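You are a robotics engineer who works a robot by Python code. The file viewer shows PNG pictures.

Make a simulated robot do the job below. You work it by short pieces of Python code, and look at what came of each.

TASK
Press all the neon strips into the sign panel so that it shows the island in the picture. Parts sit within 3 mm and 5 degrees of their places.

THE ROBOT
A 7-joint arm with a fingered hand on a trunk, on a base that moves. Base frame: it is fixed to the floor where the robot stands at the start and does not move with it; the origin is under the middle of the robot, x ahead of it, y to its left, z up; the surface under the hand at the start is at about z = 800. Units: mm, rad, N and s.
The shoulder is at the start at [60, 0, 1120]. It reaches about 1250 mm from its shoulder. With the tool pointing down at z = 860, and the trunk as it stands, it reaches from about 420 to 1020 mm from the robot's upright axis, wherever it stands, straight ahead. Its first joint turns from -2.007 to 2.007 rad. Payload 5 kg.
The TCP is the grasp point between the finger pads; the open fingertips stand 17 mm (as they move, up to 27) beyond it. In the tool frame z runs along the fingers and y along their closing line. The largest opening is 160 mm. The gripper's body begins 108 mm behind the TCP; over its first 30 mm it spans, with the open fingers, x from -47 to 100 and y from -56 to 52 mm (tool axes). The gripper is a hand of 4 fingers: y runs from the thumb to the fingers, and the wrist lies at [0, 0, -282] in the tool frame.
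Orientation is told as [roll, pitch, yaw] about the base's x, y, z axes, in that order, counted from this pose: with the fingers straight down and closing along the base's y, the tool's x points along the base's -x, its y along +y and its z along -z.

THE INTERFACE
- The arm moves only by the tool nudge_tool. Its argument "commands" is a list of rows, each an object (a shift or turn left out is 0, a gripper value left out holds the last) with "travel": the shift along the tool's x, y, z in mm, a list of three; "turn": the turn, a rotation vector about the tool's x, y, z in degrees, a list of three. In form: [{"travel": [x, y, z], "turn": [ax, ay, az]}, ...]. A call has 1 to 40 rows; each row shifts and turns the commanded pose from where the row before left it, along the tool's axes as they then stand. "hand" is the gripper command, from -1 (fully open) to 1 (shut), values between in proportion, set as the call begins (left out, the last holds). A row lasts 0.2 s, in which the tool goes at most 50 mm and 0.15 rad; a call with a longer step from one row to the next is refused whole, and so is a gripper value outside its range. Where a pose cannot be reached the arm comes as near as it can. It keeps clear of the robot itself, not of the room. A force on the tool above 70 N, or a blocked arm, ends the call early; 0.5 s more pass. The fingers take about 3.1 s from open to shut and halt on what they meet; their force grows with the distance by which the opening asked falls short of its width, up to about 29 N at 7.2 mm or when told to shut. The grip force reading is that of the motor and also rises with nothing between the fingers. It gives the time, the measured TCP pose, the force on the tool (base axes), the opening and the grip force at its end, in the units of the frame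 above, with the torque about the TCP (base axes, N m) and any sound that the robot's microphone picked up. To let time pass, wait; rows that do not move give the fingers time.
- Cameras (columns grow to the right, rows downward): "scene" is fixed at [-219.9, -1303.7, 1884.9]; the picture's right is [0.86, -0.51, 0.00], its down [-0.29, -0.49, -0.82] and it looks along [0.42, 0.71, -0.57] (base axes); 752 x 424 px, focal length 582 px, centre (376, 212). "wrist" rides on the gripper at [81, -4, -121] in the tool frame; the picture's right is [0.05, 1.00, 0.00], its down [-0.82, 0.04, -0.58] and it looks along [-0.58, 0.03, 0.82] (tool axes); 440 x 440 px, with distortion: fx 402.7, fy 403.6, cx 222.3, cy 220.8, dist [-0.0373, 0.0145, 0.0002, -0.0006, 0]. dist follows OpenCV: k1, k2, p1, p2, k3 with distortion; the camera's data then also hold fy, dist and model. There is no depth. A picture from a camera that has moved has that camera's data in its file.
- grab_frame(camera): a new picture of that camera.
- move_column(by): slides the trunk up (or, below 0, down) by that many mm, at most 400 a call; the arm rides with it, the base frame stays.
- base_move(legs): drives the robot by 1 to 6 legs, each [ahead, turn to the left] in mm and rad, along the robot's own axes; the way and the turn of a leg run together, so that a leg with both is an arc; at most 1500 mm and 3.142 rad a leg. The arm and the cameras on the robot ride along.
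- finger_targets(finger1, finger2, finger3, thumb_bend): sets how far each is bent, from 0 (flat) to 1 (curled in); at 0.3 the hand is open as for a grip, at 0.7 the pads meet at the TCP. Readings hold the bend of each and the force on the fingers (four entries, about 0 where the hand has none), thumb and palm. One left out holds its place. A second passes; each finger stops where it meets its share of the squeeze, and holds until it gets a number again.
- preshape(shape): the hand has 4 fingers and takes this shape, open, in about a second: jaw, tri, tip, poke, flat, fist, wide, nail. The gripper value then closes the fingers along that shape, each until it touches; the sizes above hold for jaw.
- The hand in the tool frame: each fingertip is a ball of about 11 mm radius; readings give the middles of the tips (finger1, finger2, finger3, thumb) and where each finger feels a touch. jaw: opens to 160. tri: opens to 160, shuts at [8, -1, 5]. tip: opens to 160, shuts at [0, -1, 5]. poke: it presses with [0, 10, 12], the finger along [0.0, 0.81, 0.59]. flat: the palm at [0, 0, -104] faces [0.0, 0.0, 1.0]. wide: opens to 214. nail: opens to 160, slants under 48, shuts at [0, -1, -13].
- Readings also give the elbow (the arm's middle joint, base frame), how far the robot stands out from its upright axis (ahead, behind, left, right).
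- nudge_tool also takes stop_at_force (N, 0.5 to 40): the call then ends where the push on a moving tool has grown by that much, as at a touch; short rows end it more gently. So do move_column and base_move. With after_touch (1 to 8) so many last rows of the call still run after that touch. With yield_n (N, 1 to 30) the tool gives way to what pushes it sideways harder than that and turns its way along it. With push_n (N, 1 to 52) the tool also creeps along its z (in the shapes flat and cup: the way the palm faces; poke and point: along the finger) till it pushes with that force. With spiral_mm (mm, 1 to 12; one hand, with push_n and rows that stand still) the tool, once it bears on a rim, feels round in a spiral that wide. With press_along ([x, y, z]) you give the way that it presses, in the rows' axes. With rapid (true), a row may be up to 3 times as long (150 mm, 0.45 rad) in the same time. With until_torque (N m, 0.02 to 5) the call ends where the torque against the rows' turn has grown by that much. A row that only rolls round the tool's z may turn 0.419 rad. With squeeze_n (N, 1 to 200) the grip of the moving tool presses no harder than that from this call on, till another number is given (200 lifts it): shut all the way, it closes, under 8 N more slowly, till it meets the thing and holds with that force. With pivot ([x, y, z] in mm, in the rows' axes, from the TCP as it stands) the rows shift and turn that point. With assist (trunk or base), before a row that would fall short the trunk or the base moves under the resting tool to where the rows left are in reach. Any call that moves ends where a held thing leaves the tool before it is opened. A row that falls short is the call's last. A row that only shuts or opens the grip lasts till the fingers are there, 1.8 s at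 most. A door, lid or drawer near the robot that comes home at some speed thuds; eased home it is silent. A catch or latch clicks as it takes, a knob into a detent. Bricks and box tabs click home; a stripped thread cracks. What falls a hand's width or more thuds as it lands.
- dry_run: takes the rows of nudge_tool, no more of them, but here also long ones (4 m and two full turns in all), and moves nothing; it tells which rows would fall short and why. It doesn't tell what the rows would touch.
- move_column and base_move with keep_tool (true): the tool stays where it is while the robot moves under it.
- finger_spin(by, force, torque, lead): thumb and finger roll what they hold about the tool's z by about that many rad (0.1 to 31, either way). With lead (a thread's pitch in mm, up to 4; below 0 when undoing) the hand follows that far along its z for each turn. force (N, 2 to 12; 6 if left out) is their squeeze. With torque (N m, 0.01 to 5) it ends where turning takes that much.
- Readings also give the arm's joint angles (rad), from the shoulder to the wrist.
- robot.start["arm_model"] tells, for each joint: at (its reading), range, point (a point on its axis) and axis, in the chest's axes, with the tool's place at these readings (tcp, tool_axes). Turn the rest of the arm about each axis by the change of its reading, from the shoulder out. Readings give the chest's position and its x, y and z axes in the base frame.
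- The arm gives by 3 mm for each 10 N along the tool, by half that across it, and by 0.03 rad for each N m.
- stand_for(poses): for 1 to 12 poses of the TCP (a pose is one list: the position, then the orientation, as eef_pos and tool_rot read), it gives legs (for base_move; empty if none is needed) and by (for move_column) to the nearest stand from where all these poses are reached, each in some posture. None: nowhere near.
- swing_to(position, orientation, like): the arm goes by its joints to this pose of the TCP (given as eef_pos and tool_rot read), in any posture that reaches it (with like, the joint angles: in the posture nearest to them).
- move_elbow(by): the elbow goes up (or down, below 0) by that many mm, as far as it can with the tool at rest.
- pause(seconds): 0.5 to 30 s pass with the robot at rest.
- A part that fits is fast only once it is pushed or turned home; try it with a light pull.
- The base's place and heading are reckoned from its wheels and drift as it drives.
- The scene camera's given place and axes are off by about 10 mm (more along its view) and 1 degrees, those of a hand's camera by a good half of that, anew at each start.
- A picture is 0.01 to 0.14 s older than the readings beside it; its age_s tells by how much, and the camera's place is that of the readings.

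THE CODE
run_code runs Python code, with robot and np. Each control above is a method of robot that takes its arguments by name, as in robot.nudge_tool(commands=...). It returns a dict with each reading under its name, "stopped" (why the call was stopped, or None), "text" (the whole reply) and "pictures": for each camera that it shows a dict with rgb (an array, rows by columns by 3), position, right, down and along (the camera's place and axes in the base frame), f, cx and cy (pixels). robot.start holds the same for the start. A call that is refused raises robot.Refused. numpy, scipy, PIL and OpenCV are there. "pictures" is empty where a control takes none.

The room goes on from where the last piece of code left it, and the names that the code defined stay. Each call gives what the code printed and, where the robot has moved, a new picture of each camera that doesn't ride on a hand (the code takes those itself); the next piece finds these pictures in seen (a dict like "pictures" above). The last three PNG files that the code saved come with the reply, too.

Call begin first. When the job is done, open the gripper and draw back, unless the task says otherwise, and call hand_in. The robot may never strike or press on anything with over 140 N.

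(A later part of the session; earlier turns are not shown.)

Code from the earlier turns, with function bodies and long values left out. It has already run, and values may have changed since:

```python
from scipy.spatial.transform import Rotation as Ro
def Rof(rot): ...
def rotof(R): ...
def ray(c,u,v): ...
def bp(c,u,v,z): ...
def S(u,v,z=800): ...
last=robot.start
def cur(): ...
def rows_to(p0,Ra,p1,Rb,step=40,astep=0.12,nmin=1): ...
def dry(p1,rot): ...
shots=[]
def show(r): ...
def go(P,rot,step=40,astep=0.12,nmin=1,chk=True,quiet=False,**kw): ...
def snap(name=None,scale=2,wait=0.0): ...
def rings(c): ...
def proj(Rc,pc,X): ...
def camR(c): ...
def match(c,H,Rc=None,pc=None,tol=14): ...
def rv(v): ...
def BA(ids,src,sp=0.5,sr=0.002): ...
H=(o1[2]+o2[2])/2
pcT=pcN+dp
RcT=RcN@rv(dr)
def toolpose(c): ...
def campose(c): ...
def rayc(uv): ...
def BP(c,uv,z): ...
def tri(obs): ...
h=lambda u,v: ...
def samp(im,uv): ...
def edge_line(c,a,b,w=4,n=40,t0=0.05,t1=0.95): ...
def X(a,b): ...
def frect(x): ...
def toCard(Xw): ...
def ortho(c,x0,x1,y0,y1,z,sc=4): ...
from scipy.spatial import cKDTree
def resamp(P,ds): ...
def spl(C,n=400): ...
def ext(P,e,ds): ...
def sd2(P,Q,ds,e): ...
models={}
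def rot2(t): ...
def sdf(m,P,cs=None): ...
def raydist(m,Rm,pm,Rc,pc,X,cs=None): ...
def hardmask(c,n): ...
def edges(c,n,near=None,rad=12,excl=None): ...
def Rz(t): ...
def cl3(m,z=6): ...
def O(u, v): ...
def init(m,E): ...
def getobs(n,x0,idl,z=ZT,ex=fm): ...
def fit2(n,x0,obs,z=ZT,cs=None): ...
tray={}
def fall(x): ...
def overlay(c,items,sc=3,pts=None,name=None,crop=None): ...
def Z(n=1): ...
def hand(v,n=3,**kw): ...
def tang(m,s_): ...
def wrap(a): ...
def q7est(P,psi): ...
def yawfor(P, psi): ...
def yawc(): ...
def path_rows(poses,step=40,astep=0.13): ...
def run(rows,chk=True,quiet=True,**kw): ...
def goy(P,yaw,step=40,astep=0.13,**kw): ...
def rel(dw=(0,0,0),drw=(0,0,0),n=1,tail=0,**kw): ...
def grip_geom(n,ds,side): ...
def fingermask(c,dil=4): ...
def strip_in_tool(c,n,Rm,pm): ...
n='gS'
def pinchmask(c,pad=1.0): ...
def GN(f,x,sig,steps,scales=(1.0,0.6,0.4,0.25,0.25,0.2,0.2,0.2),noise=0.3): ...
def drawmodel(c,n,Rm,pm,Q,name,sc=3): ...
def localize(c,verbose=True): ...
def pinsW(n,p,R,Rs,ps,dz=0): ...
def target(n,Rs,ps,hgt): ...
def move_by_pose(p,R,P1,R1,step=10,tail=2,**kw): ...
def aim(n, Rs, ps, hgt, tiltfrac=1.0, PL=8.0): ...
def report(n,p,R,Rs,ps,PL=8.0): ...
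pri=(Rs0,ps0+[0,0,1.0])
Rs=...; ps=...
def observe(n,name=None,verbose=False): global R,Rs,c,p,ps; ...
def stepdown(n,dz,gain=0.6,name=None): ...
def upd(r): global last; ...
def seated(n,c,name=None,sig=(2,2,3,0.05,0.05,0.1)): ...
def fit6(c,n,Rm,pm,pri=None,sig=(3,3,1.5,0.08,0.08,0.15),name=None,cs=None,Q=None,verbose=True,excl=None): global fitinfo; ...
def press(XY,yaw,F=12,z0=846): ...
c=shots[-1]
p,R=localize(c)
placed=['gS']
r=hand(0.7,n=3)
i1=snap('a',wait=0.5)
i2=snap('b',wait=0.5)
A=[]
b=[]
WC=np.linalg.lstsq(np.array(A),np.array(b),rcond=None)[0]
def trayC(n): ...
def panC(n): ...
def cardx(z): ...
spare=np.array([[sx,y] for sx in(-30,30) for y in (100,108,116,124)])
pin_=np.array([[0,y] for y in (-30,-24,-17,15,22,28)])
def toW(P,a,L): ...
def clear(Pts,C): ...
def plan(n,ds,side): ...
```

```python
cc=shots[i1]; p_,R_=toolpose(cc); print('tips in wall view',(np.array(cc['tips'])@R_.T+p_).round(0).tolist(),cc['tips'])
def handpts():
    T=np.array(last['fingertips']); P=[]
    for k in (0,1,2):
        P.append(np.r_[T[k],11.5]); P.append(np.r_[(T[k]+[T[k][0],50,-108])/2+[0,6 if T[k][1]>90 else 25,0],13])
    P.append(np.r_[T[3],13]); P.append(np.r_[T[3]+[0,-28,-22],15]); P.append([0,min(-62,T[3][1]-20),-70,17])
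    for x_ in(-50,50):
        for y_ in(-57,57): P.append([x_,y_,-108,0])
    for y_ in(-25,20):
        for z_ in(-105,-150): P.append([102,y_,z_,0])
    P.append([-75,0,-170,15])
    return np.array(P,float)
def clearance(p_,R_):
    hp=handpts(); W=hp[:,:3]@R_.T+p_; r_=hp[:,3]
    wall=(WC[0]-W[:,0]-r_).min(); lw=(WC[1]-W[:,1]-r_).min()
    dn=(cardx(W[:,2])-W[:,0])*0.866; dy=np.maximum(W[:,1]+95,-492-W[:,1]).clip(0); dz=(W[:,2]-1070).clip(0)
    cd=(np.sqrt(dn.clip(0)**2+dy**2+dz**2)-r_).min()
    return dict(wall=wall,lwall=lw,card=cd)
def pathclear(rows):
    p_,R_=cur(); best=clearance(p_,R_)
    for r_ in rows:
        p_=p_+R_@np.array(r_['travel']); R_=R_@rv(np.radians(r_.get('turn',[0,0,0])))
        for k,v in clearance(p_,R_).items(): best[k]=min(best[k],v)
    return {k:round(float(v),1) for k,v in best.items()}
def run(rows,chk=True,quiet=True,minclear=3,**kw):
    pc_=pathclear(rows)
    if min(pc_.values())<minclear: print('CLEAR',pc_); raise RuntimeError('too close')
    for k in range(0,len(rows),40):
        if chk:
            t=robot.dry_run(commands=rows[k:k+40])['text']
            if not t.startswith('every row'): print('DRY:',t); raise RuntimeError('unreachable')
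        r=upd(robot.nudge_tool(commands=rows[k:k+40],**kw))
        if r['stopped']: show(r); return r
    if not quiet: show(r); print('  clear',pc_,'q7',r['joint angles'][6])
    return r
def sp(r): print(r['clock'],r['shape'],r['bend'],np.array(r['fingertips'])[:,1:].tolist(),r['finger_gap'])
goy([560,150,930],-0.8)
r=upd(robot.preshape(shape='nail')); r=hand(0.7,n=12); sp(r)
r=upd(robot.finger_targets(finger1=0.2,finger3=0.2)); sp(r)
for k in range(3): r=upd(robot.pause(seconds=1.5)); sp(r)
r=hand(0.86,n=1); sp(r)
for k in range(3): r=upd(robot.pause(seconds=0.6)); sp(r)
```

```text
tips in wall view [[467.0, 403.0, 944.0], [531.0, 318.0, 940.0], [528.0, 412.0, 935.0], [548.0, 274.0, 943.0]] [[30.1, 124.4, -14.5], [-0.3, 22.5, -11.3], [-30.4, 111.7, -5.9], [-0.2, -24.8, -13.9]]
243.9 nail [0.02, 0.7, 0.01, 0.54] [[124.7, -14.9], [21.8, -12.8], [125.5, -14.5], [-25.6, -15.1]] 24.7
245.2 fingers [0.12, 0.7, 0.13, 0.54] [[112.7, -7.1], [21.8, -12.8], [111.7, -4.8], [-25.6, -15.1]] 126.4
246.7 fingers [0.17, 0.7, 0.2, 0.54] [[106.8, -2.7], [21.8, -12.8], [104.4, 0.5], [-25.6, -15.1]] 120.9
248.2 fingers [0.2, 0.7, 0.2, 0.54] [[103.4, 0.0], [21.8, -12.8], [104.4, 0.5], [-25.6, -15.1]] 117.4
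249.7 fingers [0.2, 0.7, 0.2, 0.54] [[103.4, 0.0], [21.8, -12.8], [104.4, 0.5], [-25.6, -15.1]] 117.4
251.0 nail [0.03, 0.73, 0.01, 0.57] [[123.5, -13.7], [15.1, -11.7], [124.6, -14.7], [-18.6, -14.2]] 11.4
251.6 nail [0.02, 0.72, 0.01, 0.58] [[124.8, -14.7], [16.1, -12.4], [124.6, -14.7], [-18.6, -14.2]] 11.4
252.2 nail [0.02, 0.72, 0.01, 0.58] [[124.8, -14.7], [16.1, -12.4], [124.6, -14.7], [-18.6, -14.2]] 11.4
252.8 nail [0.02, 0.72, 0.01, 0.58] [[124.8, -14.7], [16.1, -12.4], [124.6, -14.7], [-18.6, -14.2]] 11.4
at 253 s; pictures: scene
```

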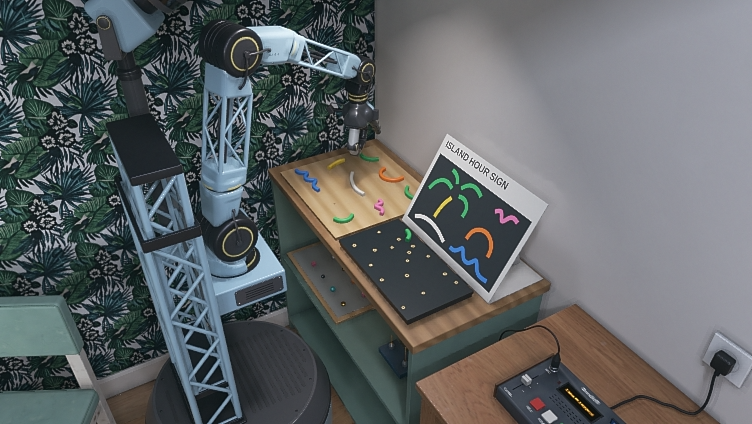

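```python
def fit_tray(n,c,name=None):
    # strip on the tray: pose in the tool frame, and in the world
    x=tray[n][1]; Rs_,ps_=strip_in_tool(c,n,Rz(x[2]),np.r_[x[:2],812.2])
    Rs_,ps_=fit6(c,n,Rs_,ps_,sig=(3,3,0.3,0.003,0.003,0.1),name=name,verbose=False)
    p_,R_=toolpose(c); Rw=R_@Rs_; pw=R_@ps_+p_
    return np.r_[pw[:2],np.arctan2(Rw[1,0],Rw[0,0])],Rs_,ps_
def approach(n,ds,side,mis=0.0,via=None,op=0.70):
    global G
    if last['shape']!='nail': upd(robot.preshape(shape='nail')); hand(op,n=12)
    else: hand(op,n=3)
    g,Pt,yt,Pp,yp=grip_geom(n,ds,side); G=dict(n=n,g=g,yp=yp+mis,yt=yt+mis,ds=ds,side=side,mis=mis)
    if via is not None: goy(via,yt+mis)
    goy(np.r_[Pt,870],yt+mis,quiet=False)
    c=shots[snap(wait=0.5)]; x,_,_=fit_tray(n,c); print('tray',tray[n][1].round(3),x.round(3),fitinfo['N'],fitinfo['med'].round(2))
    x[2]=tray[n][1][2]+wrap(x[2]-tray[n][1][2]); tray[n]=(0,(x+tray[n][1])/2)
    g,Pt,yt,Pp,yp=grip_geom(n,ds,side)
    goy(np.r_[Pt,832],yt+mis,step=15); rel(tail=1)
    for z in (816,814):
        c=shots[snap()]; x,Rs_,ps_=fit_tray(n,c); p_,R_=toolpose(c); gt=Rs_@np.r_[g,8]+ps_
        d=R_@np.array([gt[0],gt[1]+0.3,0])*(0.8 if z==816 else 0.6); d[2]=z-p_[2]; r=rel(d,n=3,tail=2)
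        print('grip pt in tool',gt.round(1),r['eef_pos'],r['mean force'],r['finger forces'])
    c=shots[snap()]; x,Rs_,ps_=fit_tray(n,c,'a'); print('grip pt in tool',(Rs_@np.r_[g,8]+ps_).round(1),clearance(*cur()))
def grasp(n,sq=5):
    global pri,Rs,ps
    r=rel((0,0,-5),n=5,stop_at_force=2.0); print('touch',r['eef_pos'],r['contact_force'],r['finger forces'])
    r=hand(1,n=4,squeeze_n=sq,push_n=3); print('shut',r['eef_pos'],r['mean force'],r['finger forces'],r['finger_gap'],r['text'].split('touch:')[-1].split('\n')[0])
    c=shots[snap()]; x,Rs,ps=fit_tray(n,c,'a'); pri=(Rs,ps); print('pins in tool',(np.c_[models[n]['pins'],[0,0]]@Rs.T+ps).round(1).tolist())
    for dz in (6,8,10):
        r=rel((0,0,dz),n=2,tail=2); print(r['eef_pos'],r.get('mean force'),r['finger_gap'],r['finger forces'],r['stopped'])
        if r['stopped'] or r['finger_gap']<4: print('LOST?'); snap('b'); return False
        c=shots[snap()]; Rs,ps=fit6(c,n,Rs,ps,pri=pri,sig=(2,2,0.7,.06,.06,.15),name='b')
    return True
n='gT'
approach(n,-11,1,mis=0.09,via=[600,220,920])
```

```text
t 256.0 pos [661.1, 254.3, 871.5] rot [0.0, 0.001, -0.69] F [-0.8, 0.6, 0.8] T [0.0, -0.03, -0.01] gap 22.7 ff 0.0 stop None
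  clear {'wall': 3.6, 'lwall': 43.3, 'card': 254.8} q7 -0.421
tray [664.583 269.25   -2.797] [664.608 268.953  -2.802] 176 0.05
grip pt in tool [-0.6  1.  10. ] [661.1, 254.2, 817.1] [0.14, 0.28, -0.18] [0.0, 0.0, 0.0, 0.1, 0.0, 0.0]
grip pt in tool [-0.3 -0.6 -2.7] [661.2, 254.0, 814.1] [-0.31, 0.16, -0.42] [0.1, 0.1, 0.0, 0.1, 0.0, 0.1]
grip pt in tool [-0.2 -0.3 -6.7] {'wall': np.float64(3.821212566639929), 'lwall': np.float64(43.38520402896597), 'card': np.float64(274.0258763145361)}
at 260 s; pictures: scene, a.png
```

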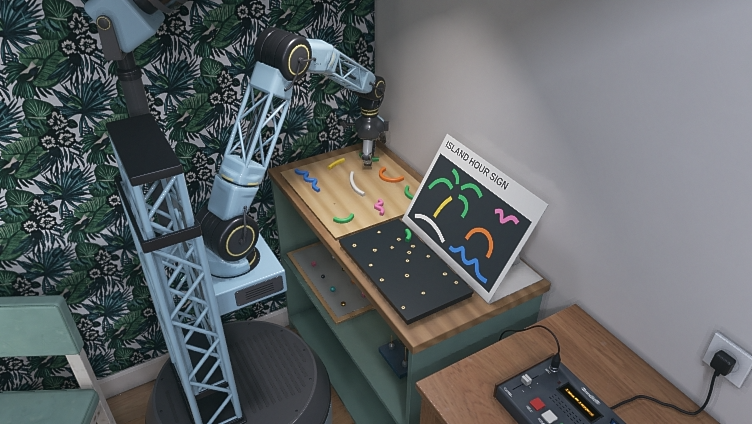

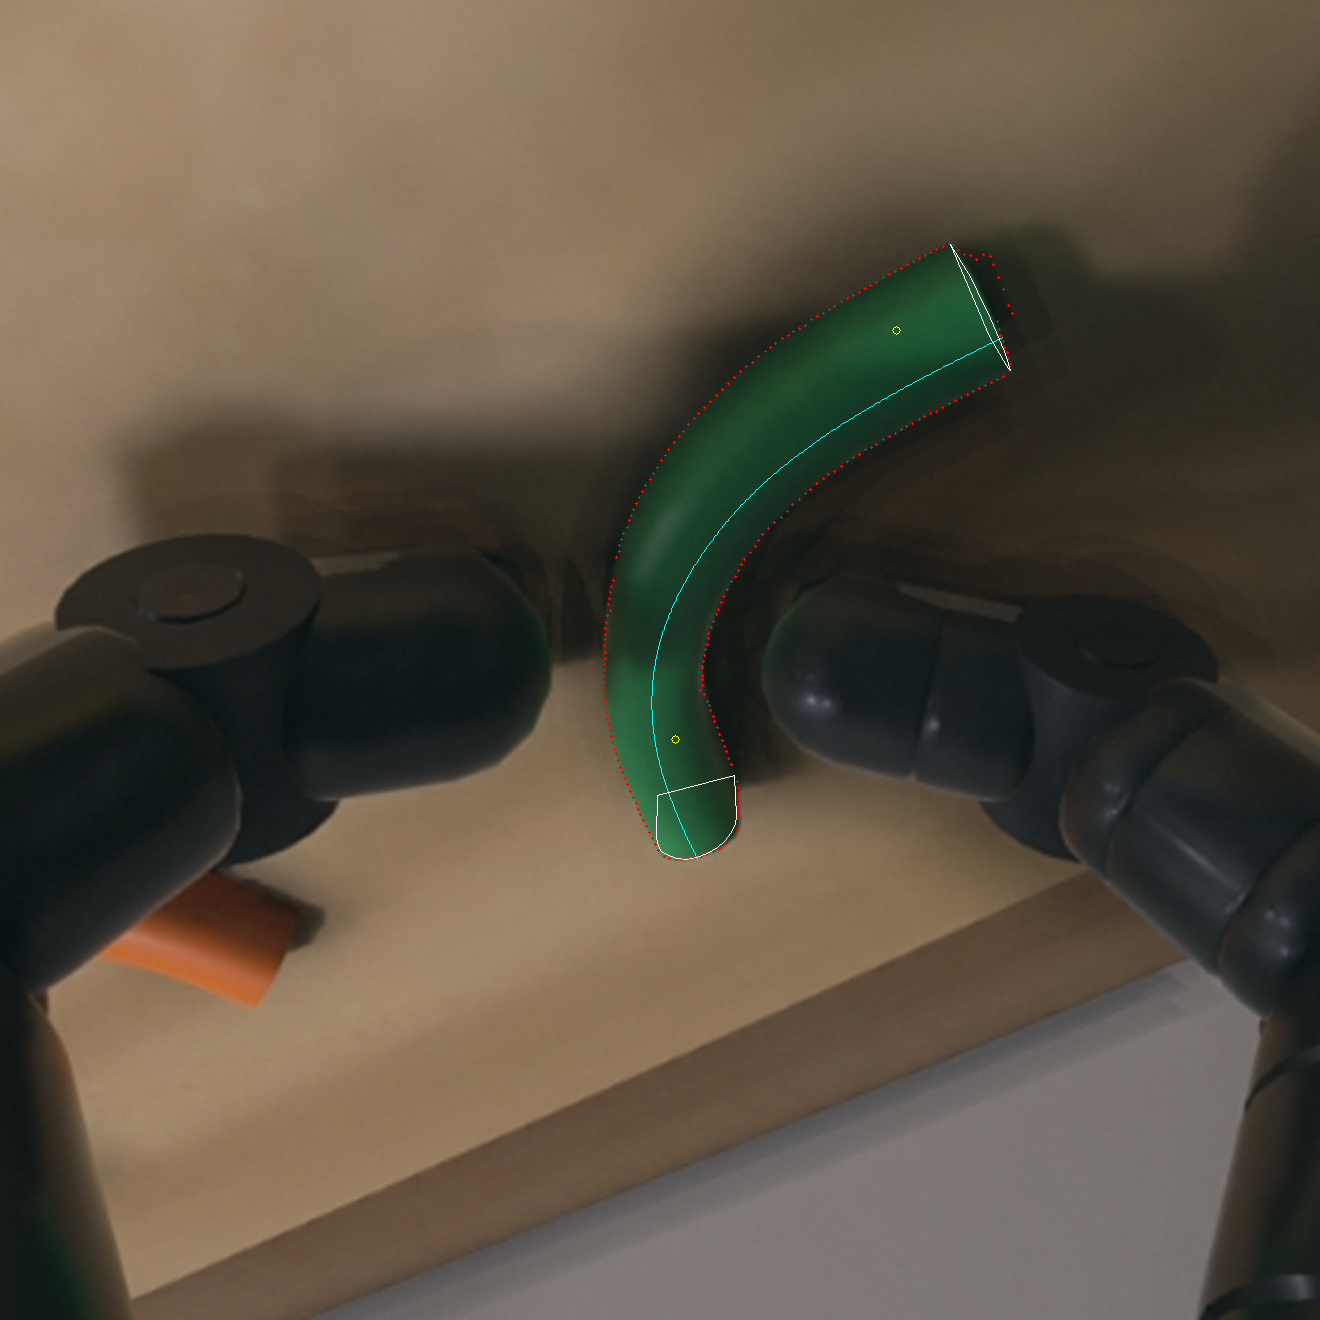

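```python
ok=grasp(n)
```

```text
touch [662.3, 255.4, 811.2] [-0.1, 0.0, 1.2] [0.0, 0.6, 0.0, 0.0, 0.2, 0.0]
shut [662.1, 254.8, 809.9] [-0.15, -0.18, 2.99] [0.1, 5.0, 0.0, 0.0, 3.6, 0.1] 9.1  [-, [0.6, 8.4, -7.5], -, [-1.8, -10.2, -8.6]]
pins in tool [[-21.5, 2.2, -1.9], [35.3, 23.1, -2.2]]
[660.6, 254.9, 814.5] [-0.01, 2.44, -1.04] 7.7 [1.2, 3.8, 0.0, 0.1, 2.7, 0.0] None
gT N 195 med 0.06 bias -0.02 d [ 0.35  0.06 -0.64] [ 3.5 -3.1 -0.7] sd [0.2  0.06 0.38] [0.6 0.4 0.2] up [ 0.052  0.056 -0.997] pins [[-21.4, 2.2, -3.6], [35.5, 22.3, 0.5]]
[661.4, 253.2, 823.0] [-0.21, 0.54, -0.32] 7.5 [0.0, 2.7, 0.0, 0.0, 2.7, 0.0] None
gT N 181 med 0.08 bias -0.48 d [ 3.79 -0.94  0.87] [-1.1 -6.4 -1.3] sd [0.23 0.07 0.47] [0.7 0.6 0.2] up [ 0.109 -0.025 -0.994] pins [[-18.2, 1.9, -3.5], [38.7, 21.5, 2.2]]
[660.9, 253.9, 832.9] [-0.62, 0.51, -0.66] 6.9 [0.1, 2.4, 0.0, 0.0, 2.1, 0.0] None
gT N 191 med 0.13 bias -0.42 d [ 7.42 -1.35  2.66] [ 5.7 -4.6  3.6] sd [0.16 0.08 0.42] [0.9 0.6 0.2] up [ 0.074  0.097 -0.993] pins [[-14.5, -1.0, -0.8], [40.5, 23.1, 5.6]]
at 267 s; pictures: scene, a.png, b.png
```

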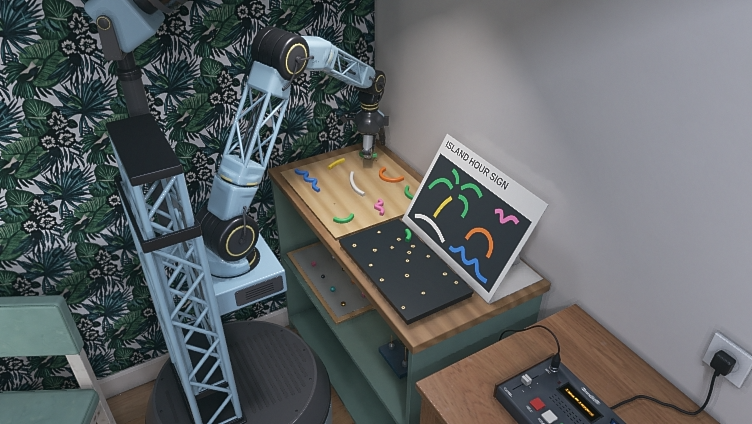

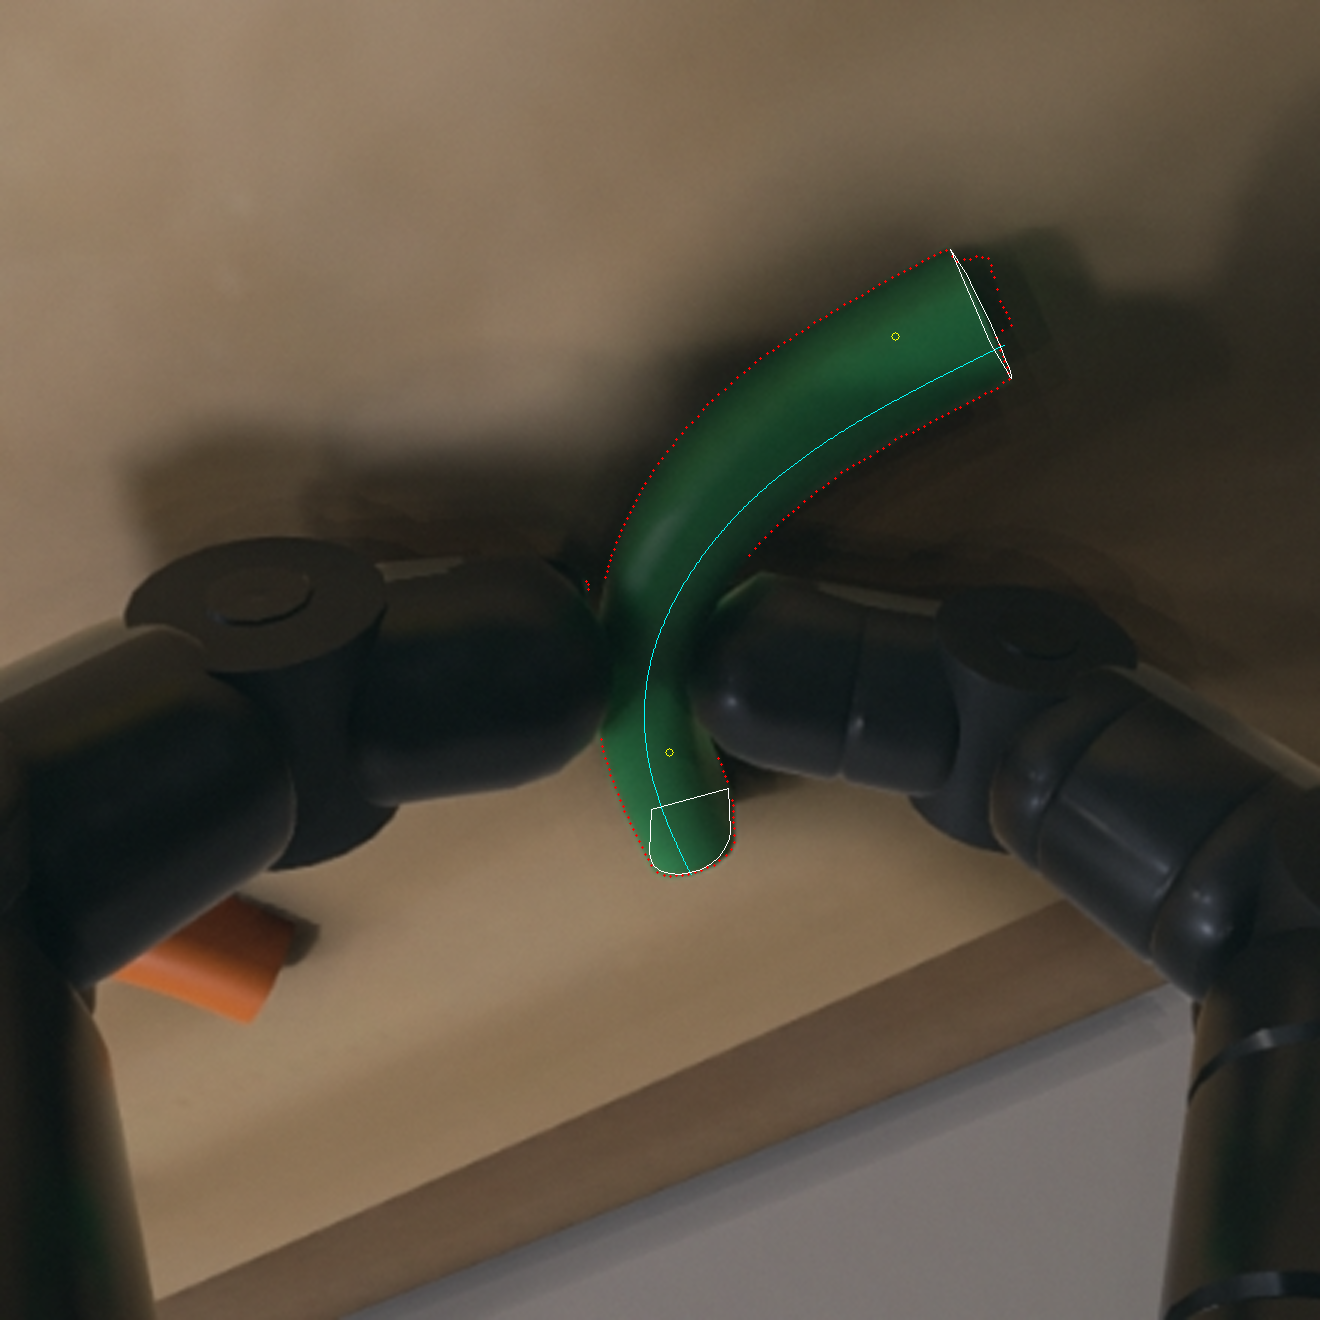

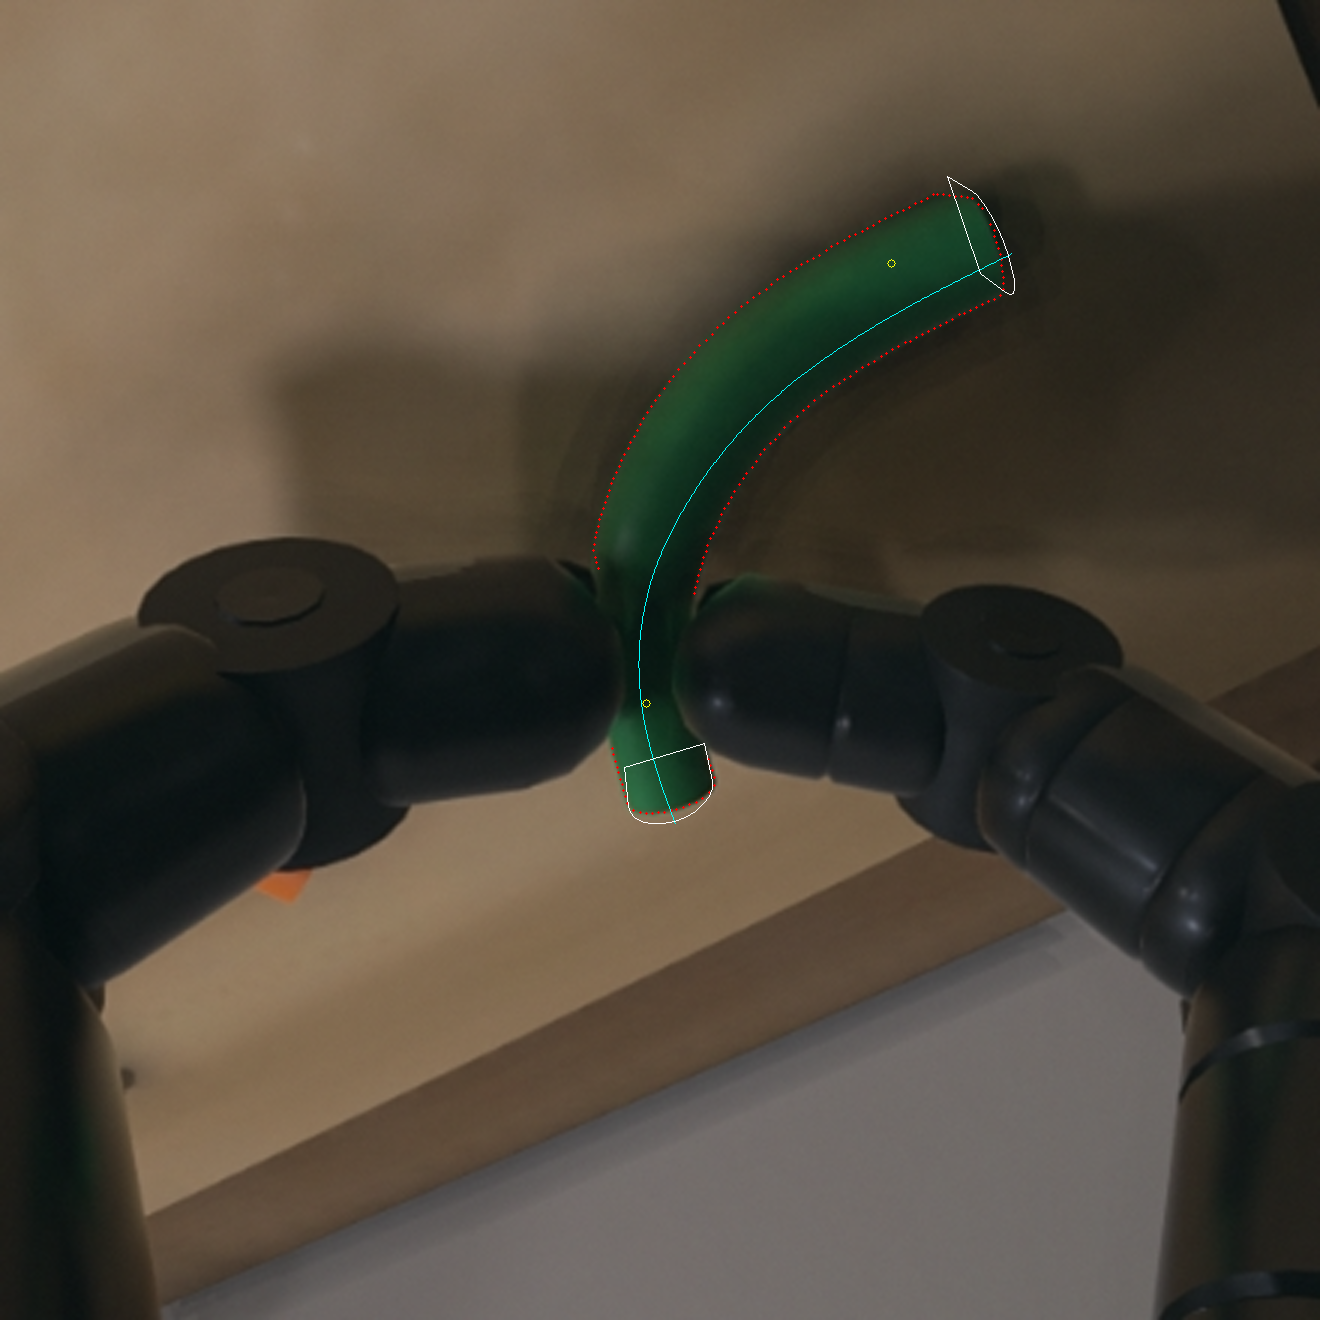

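```python
print(last['text'])
def fitfree(c,n,Rs_,ps_,name=None,sig=(6,3,3,.4,.4,.4),it=3):
    for k in range(it):
        Rs_,ps_=fit6(c,n,Rs_,ps_,pri=pri,sig=sig,name=name if k==it-1 else None,verbose=(k==it-1))
    return Rs_,ps_
Rs_,ps_=pri
for cc in shots[-3:]:
    Rs_,ps_=fitfree(cc,n,Rs_,ps_,name='a'); p_,R_=toolpose(cc); print('   world pins',pinsW(n,p_,R_,Rs_,ps_).round(1).tolist())
print(tray[n][1][:2]+models[n]['pins']@rot2(tray[n][1][2]).T)
Rs_,ps_=fitfree(shots[snap()],n,Rs_,ps_,name='b')
```

```text
clock: 266.6
eef_pos: [660.9, 253.9, 832.9]
tool_rot: [-0.008, -0.002, -0.68]
contact_force: [-1.2, 1.3, -0.6]
mean force: [-0.62, 0.51, -0.66]
torque: [-0.02, 0.02, 0.0]
finger_gap: 6.9
finger_force: 4.7
shape: nail
bend: [0.22, 0.74, 0.22, 0.59]
finger forces: [0.1, 2.4, 0.0, 0.0, 2.1, 0.0]
fingertips: [[30.0, 100.6, 1.8], [-0.2, 11.2, -13.3], [-30.0, 100.9, 1.9], [0.1, -15.6, -15.2]]
touch: [-, [-5.8, 3.7, -3.5], -, [5.6, -7.1, -2.6]]
joint angles: [-0.279, 0.435, 0.159, 1.731, -0.086, 0.988, -0.421]
elbow: [297.6, 74.6, 1335.1]
joints allow a turn about the tool's z of: [1.222, -3.142]
trunk travel left (down, up): [-256.0, 734.0]
robot x, y, heading: [0.7, -2.8, -0.001]
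stands out: [765.0, 310.0, 368.0, 350.0]
chest position: [-0.3, 0.3, 899.9]
chest axes: [[1.0, 0.0, -0.0001], [0.0, 1.0, -0.0002], [0.0001, 0.0002, 1.0]]
gT N 195 med 0.1 bias -0.16 d [ 1.15 -0.08 -2.2 ] [ 3.6 -2.1 -0.9] sd [0.29 0.08 0.54] [0.6 0.5 0.2] up [ 0.034  0.058 -0.998] pins [[-20.5, 2.1, -4.7], [36.5, 22.0, -1.7]]
   world pins [[677.6, 243.8, 820.1], [645.7, 295.0, 816.8]]
gT N 181 med 0.07 bias -0.26 d [ 3.29 -0.58  2.87] [ 0.7 -9.2 -0.1] sd [0.25 0.08 0.5 ] [0.7 0.7 0.3] up [ 0.157  0.007 -0.988] pins [[-18.9, 1.6, -2.5], [37.2, 22.3, 6.6]]
   world pins [[677.7, 242.8, 825.6], [647.1, 294.2, 816.3]]
gT N 191 med 0.07 bias 0.27 d [ 5.54 -0.45  9.24] [  5.8 -12.1   5.8] sd [0.16 0.06 0.41] [0.8 0.6 0.3] up [ 0.202  0.105 -0.974] pins [[-16.8, -0.8, 2.8], [36.1, 24.9, 16.5]]
   world pins [[674.3, 242.2, 830.5], [649.3, 295.4, 816.4]]
[[680.14211071 243.19455913]
 [649.04882375 295.00823204]]
gT N 193 med 0.07 bias 0.26 d [ 5.6  -0.44  9.16] [  5.8 -12.1   5.8] sd [0.17 0.06 0.41] [0.8 0.6 0.3] up [ 0.202  0.106 -0.974] pins [[-16.8, -0.8, 2.7], [36.1, 24.9, 16.5]]
at 267 s; pictures: a.png, b.png
```

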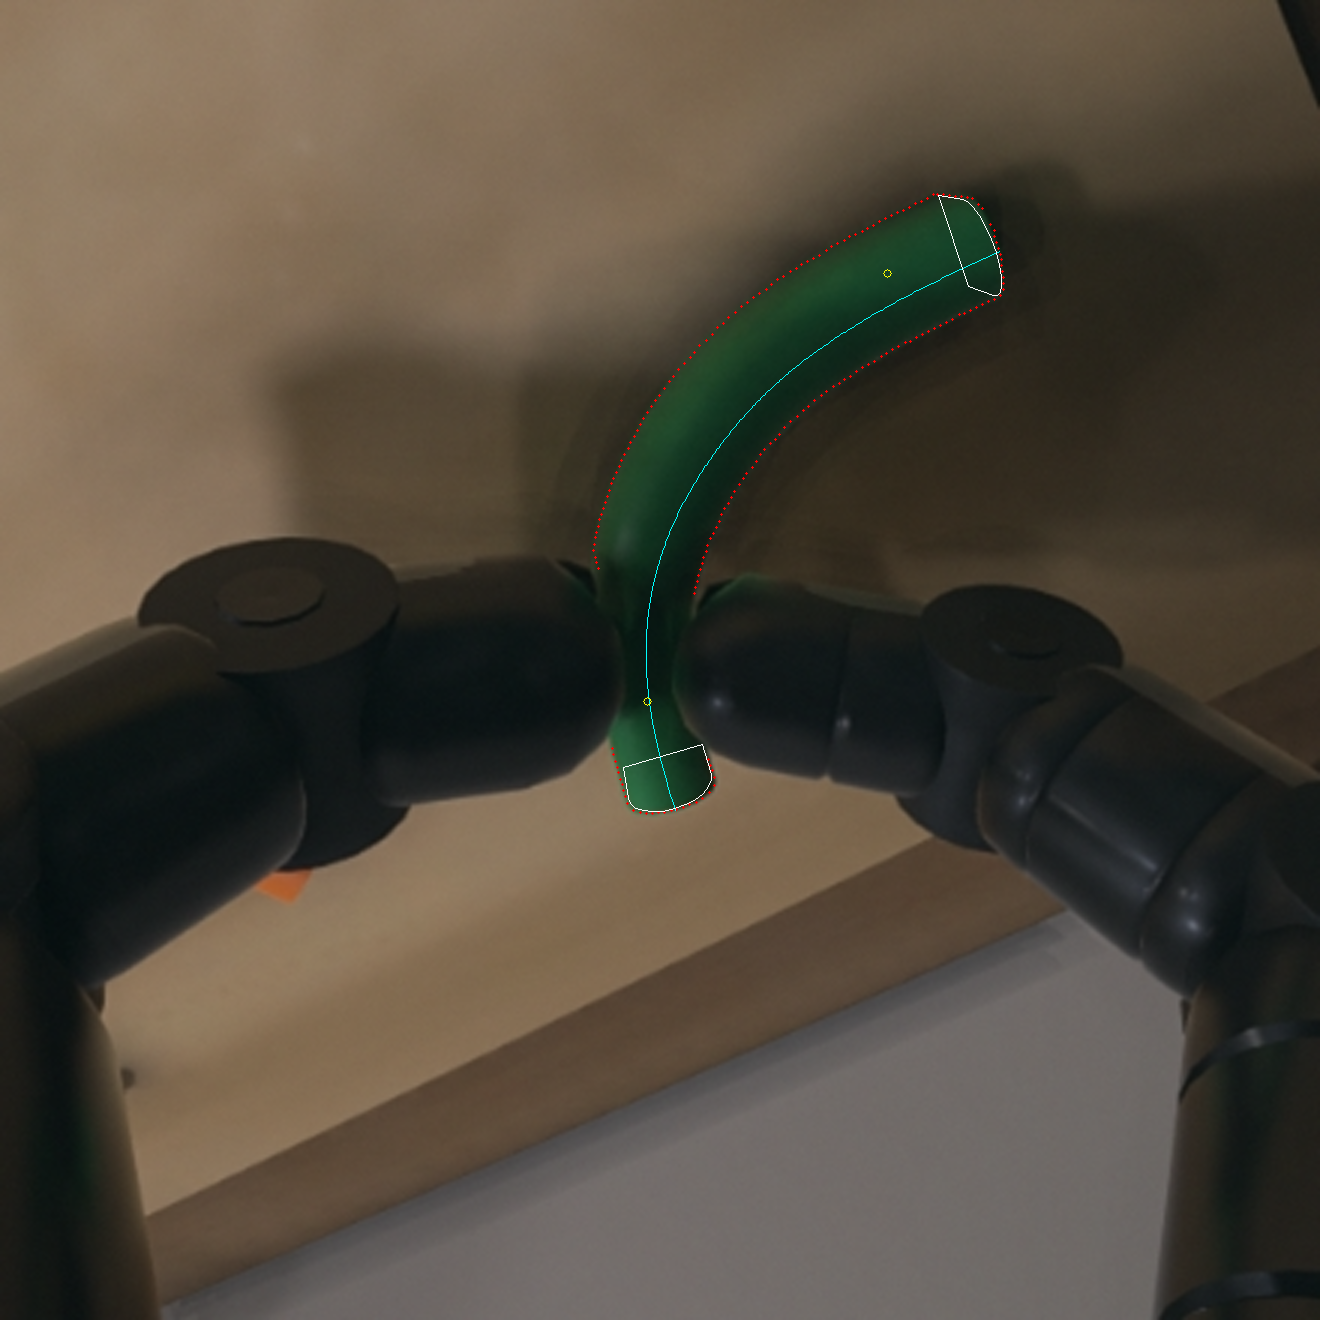

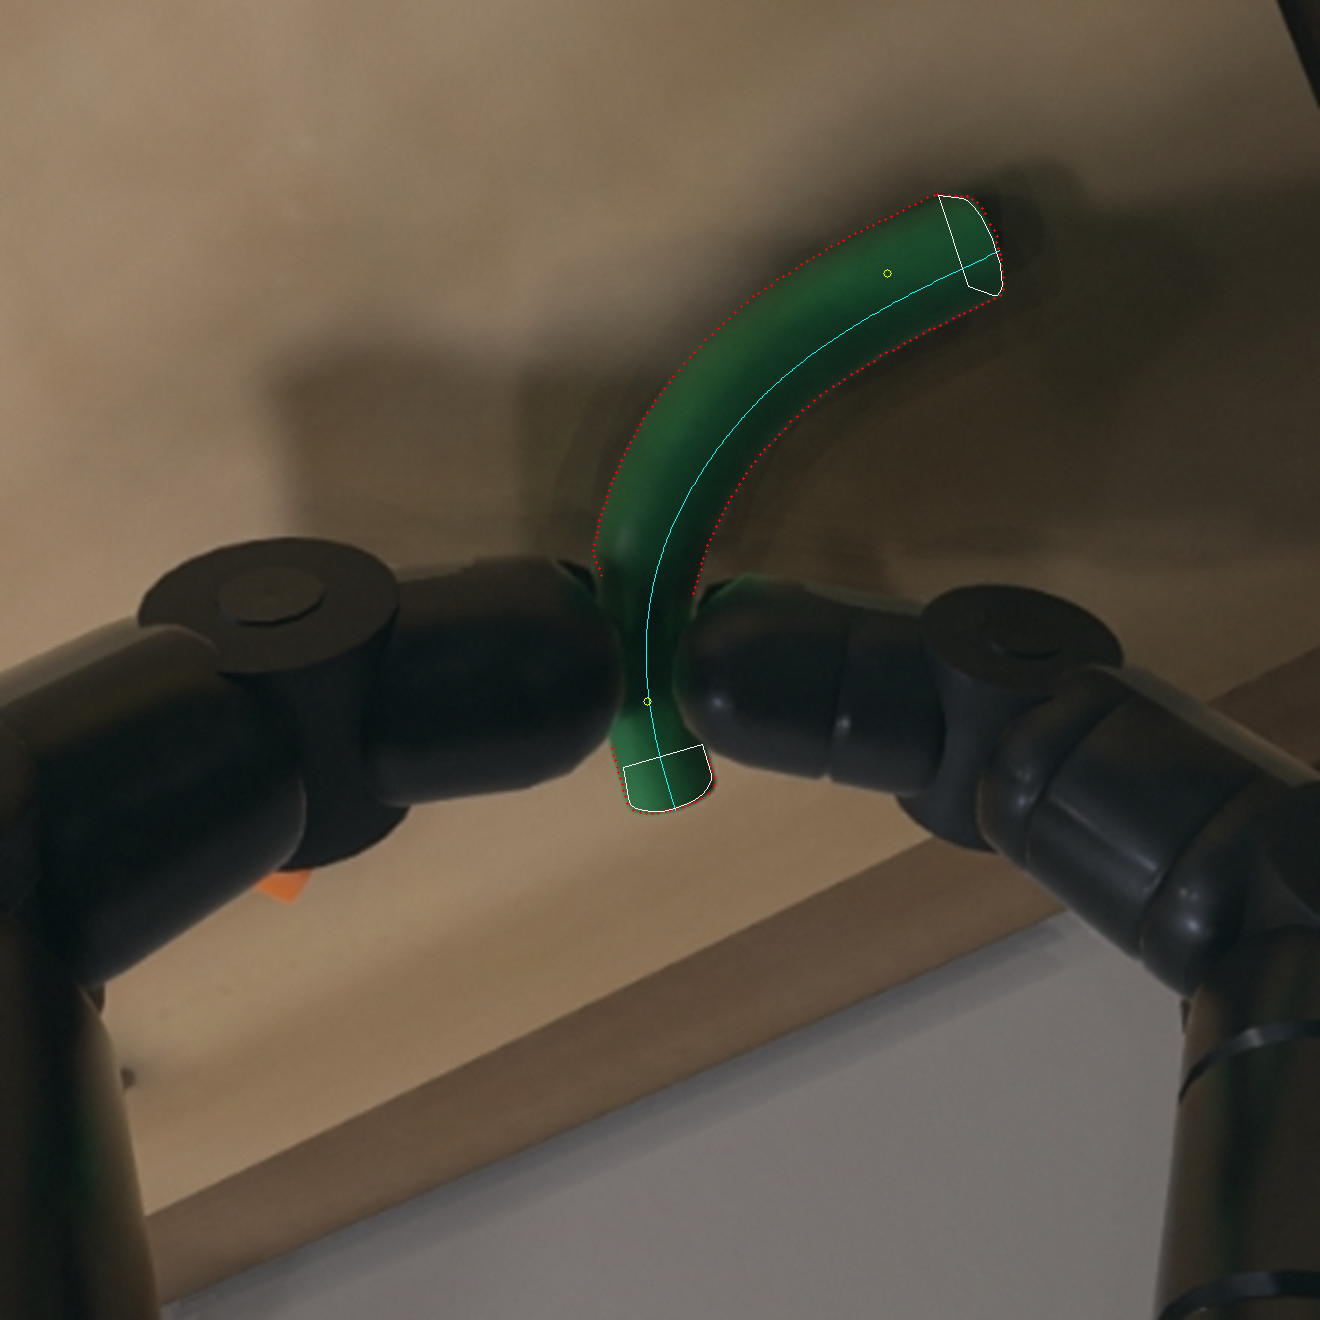

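```python
def track(n,name=None,sig=(1.5,1,1.5,.1,.1,.1)):
    global Rs,ps,p,R,c
    c=shots[snap()]; p,R=toolpose(c)
    Rs,ps=fit6(c,n,Rs,ps,sig=sig,verbose=False); Rs,ps=fit6(c,n,Rs,ps,sig=sig,name=name,verbose=False)
    print('base',pinsW(n,p,R,Rs,ps).round(1).tolist(),'tips',pinsW(n,p,R,Rs,ps,-8)[:,:2].round(1).tolist(),'tilt',np.degrees((R@Rs[:,2])[:2]).round(1),'F',last.get('mean force'),last['finger forces'],'med',fitinfo['med'].round(2),last['stopped'] or '')
Rs,ps=Rs_,ps_; track(n)
x=tray[n][1]; TH=x[:2]+models[n]['pins']@rot2(x[2]).T
def toward(n,Rw1,pw1,frac,**kw):
    # move the tool rigidly so that the strip goes a fraction of the way to the world pose Rw1,pw1
    Rw=R@Rs; pw=R@ps+p; dR=rv(frac*Ro.from_matrix(Rw1@Rw.T).as_rotvec()); pw2=pw+frac*(pw1-pw)
    R1=dR@R; P1=pw2-R1@ps
    return move_by_pose(p,R,P1,R1,step=2,tail=3,**kw)
# first only the yaw about the stuck peg
b=pinsW(n,p,R,Rs,ps); a0=b[0]-b[1]; a1=TH[0]-TH[1]; dy=np.arctan2(a1[1],a1[0])-np.arctan2(a0[1],a0[0]); print(dy)
toward(n,Rz(dy)@R@Rs,b[1]+Rz(dy)@(R@ps+p-b[1]),1.0); track(n)
toward(n,Rz(x[2]),np.r_[x[:2],816],0.35); track(n,'a'); print(TH)
```

```text
base [[674.2, 242.3, 830.6], [649.5, 295.4, 815.8]] tips [[674.9, 240.5], [650.3, 293.6]] tilt [-5.3 13. ] F [-0.62, 0.51, -0.66] [0.1, 2.4, 0.0, 0.0, 2.1, 0.0] med 0.05 
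0.105793420896932
base [[678.6, 245.1, 831.1], [648.8, 295.7, 816.5]] tips [[679.4, 243.4], [649.7, 294.0]] tilt [-6.3 12.4] F [-0.43, -0.33, -0.25] [0.0, 2.4, 0.0, 0.0, 2.6, 0.0] med 0.05 
base [[679.6, 245.1, 825.3], [648.6, 296.2, 816.1]] tips [[680.1, 244.0], [649.1, 295.1]] tilt [-3.5  8.1] F [-0.44, -0.91, 0.42] [0.0, 2.4, 0.0, 0.0, 3.2, 0.0] med 0.05 
[[680.14211071 243.19455913]
 [649.04882375 295.00823204]]
at 269 s; pictures: scene, a.png
```

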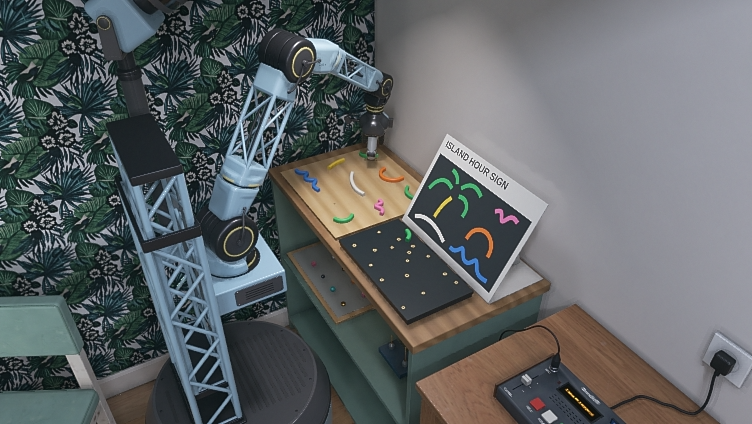

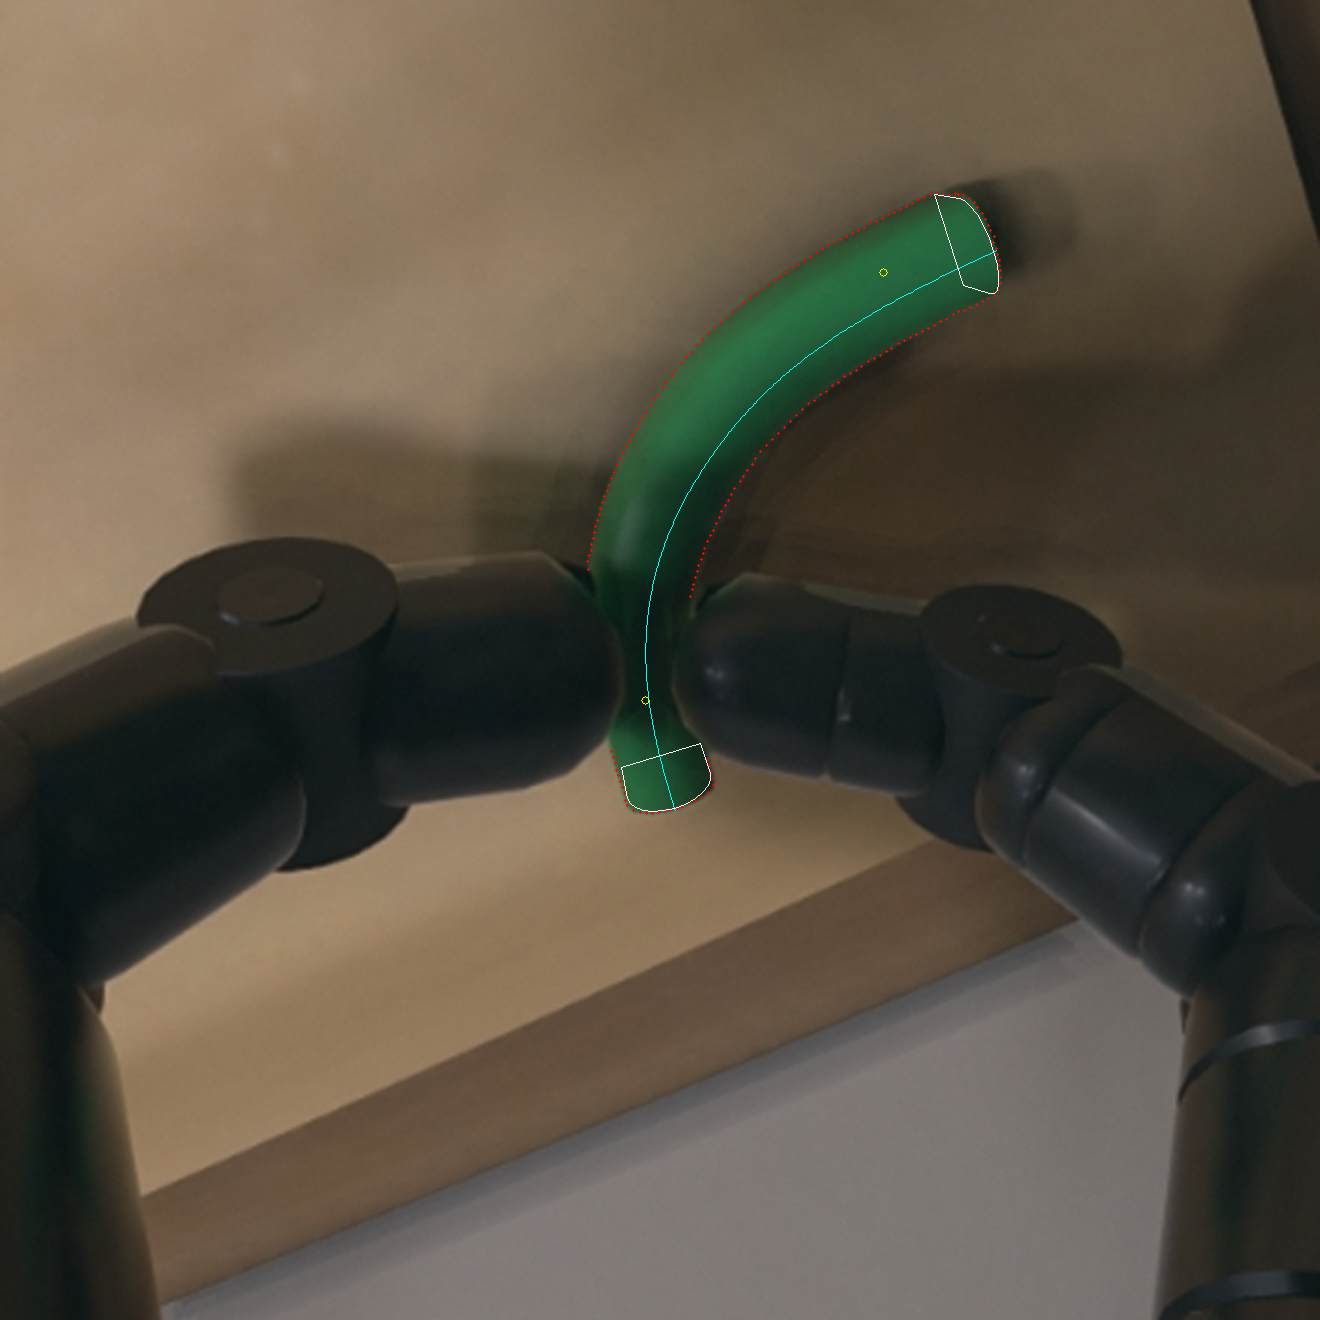

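```python
for fr,z in ((0.4,816),(0.5,815.5),(0.6,814.5),(0.8,813)):
    toward(n,Rz(x[2]),np.r_[x[:2],z],fr); track(n,'a')
    if np.linalg.norm(last['mean force'])>3.5: break
print(last['text']); print(clearance(*cur()))
```

```text
base [[679.4, 243.7, 821.8], [649.3, 295.8, 816.1]] tips [[679.8, 243.0], [649.8, 295.2]] tilt [-3.   4.5] F [0.11, -0.72, 0.05] [0.0, 2.4, 0.0, 0.0, 2.9, 0.0] med 0.06 
base [[679.1, 244.1, 819.2], [648.8, 296.3, 815.5]] tips [[678.9, 243.5], [648.6, 295.6]] tilt [1.1 4.7] F [0.24, -0.63, 0.22] [0.1, 3.0, 0.0, 0.0, 3.9, 0.0] med 0.05 
base [[680.5, 243.0, 815.4], [649.2, 294.7, 814.4]] tips [[680.6, 242.9], [649.3, 294.6]] tilt [-0.8  0.6] F [-0.63, 0.34, -0.39] [0.1, 3.2, 0.0, 0.1, 3.3, 0.1] med 0.04 
base [[680.2, 243.5, 814.0], [649.4, 295.5, 814.2]] tips [[680.1, 243.5], [649.3, 295.5]] tilt [0.7 0.2] F [-0.16, -0.1, -0.32] [0.1, 3.1, 0.1, 0.0, 3.3, 0.0] med 0.04 
clock: 273.4
eef_pos: [667.4, 251.8, 820.5]
tool_rot: [0.14, 0.2, -0.538]
contact_force: [-1.2, 0.5, 0.0]
mean force: [-0.16, -0.1, -0.32]
torque: [-0.01, 0.01, 0.0]
finger_gap: 5.6
finger_force: 4.6
shape: nail
bend: [0.22, 0.74, 0.22, 0.59]
finger forces: [0.1, 3.1, 0.1, 0.0, 3.3, 0.0]
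fingertips: [[30.0, 100.6, 1.8], [0.5, 11.9, -12.1], [-30.0, 100.9, 1.9], [0.4, -16.1, -14.0]]
touch: [-, [-4.7, 4.4, -2.7], -, [0.4, -6.7, -1.9]]
joint angles: [-0.079, 0.48, 0.279, 1.726, 0.14, 0.976, -0.77]
elbow: [326.0, 32.5, 1325.9]
joints allow a turn about the tool's z of: [2.443, -2.618]
trunk travel left (down, up): [-256.0, 734.0]
robot x, y, heading: [0.7, -2.8, -0.001]
stands out: [763.0, 310.0, 370.0, 350.0]
chest position: [-0.3, 0.2, 899.9]
chest axes: [[1.0, -0.0001, -0.0001], [0.0001, 1.0, -0.0001], [0.0001, 0.0001, 1.0]]
{'wall': np.float64(15.987430858951825), 'lwall': np.float64(60.44183956316772), 'card': np.float64(250.20171006229518)}
at 273 s; pictures: scene, a.png
```

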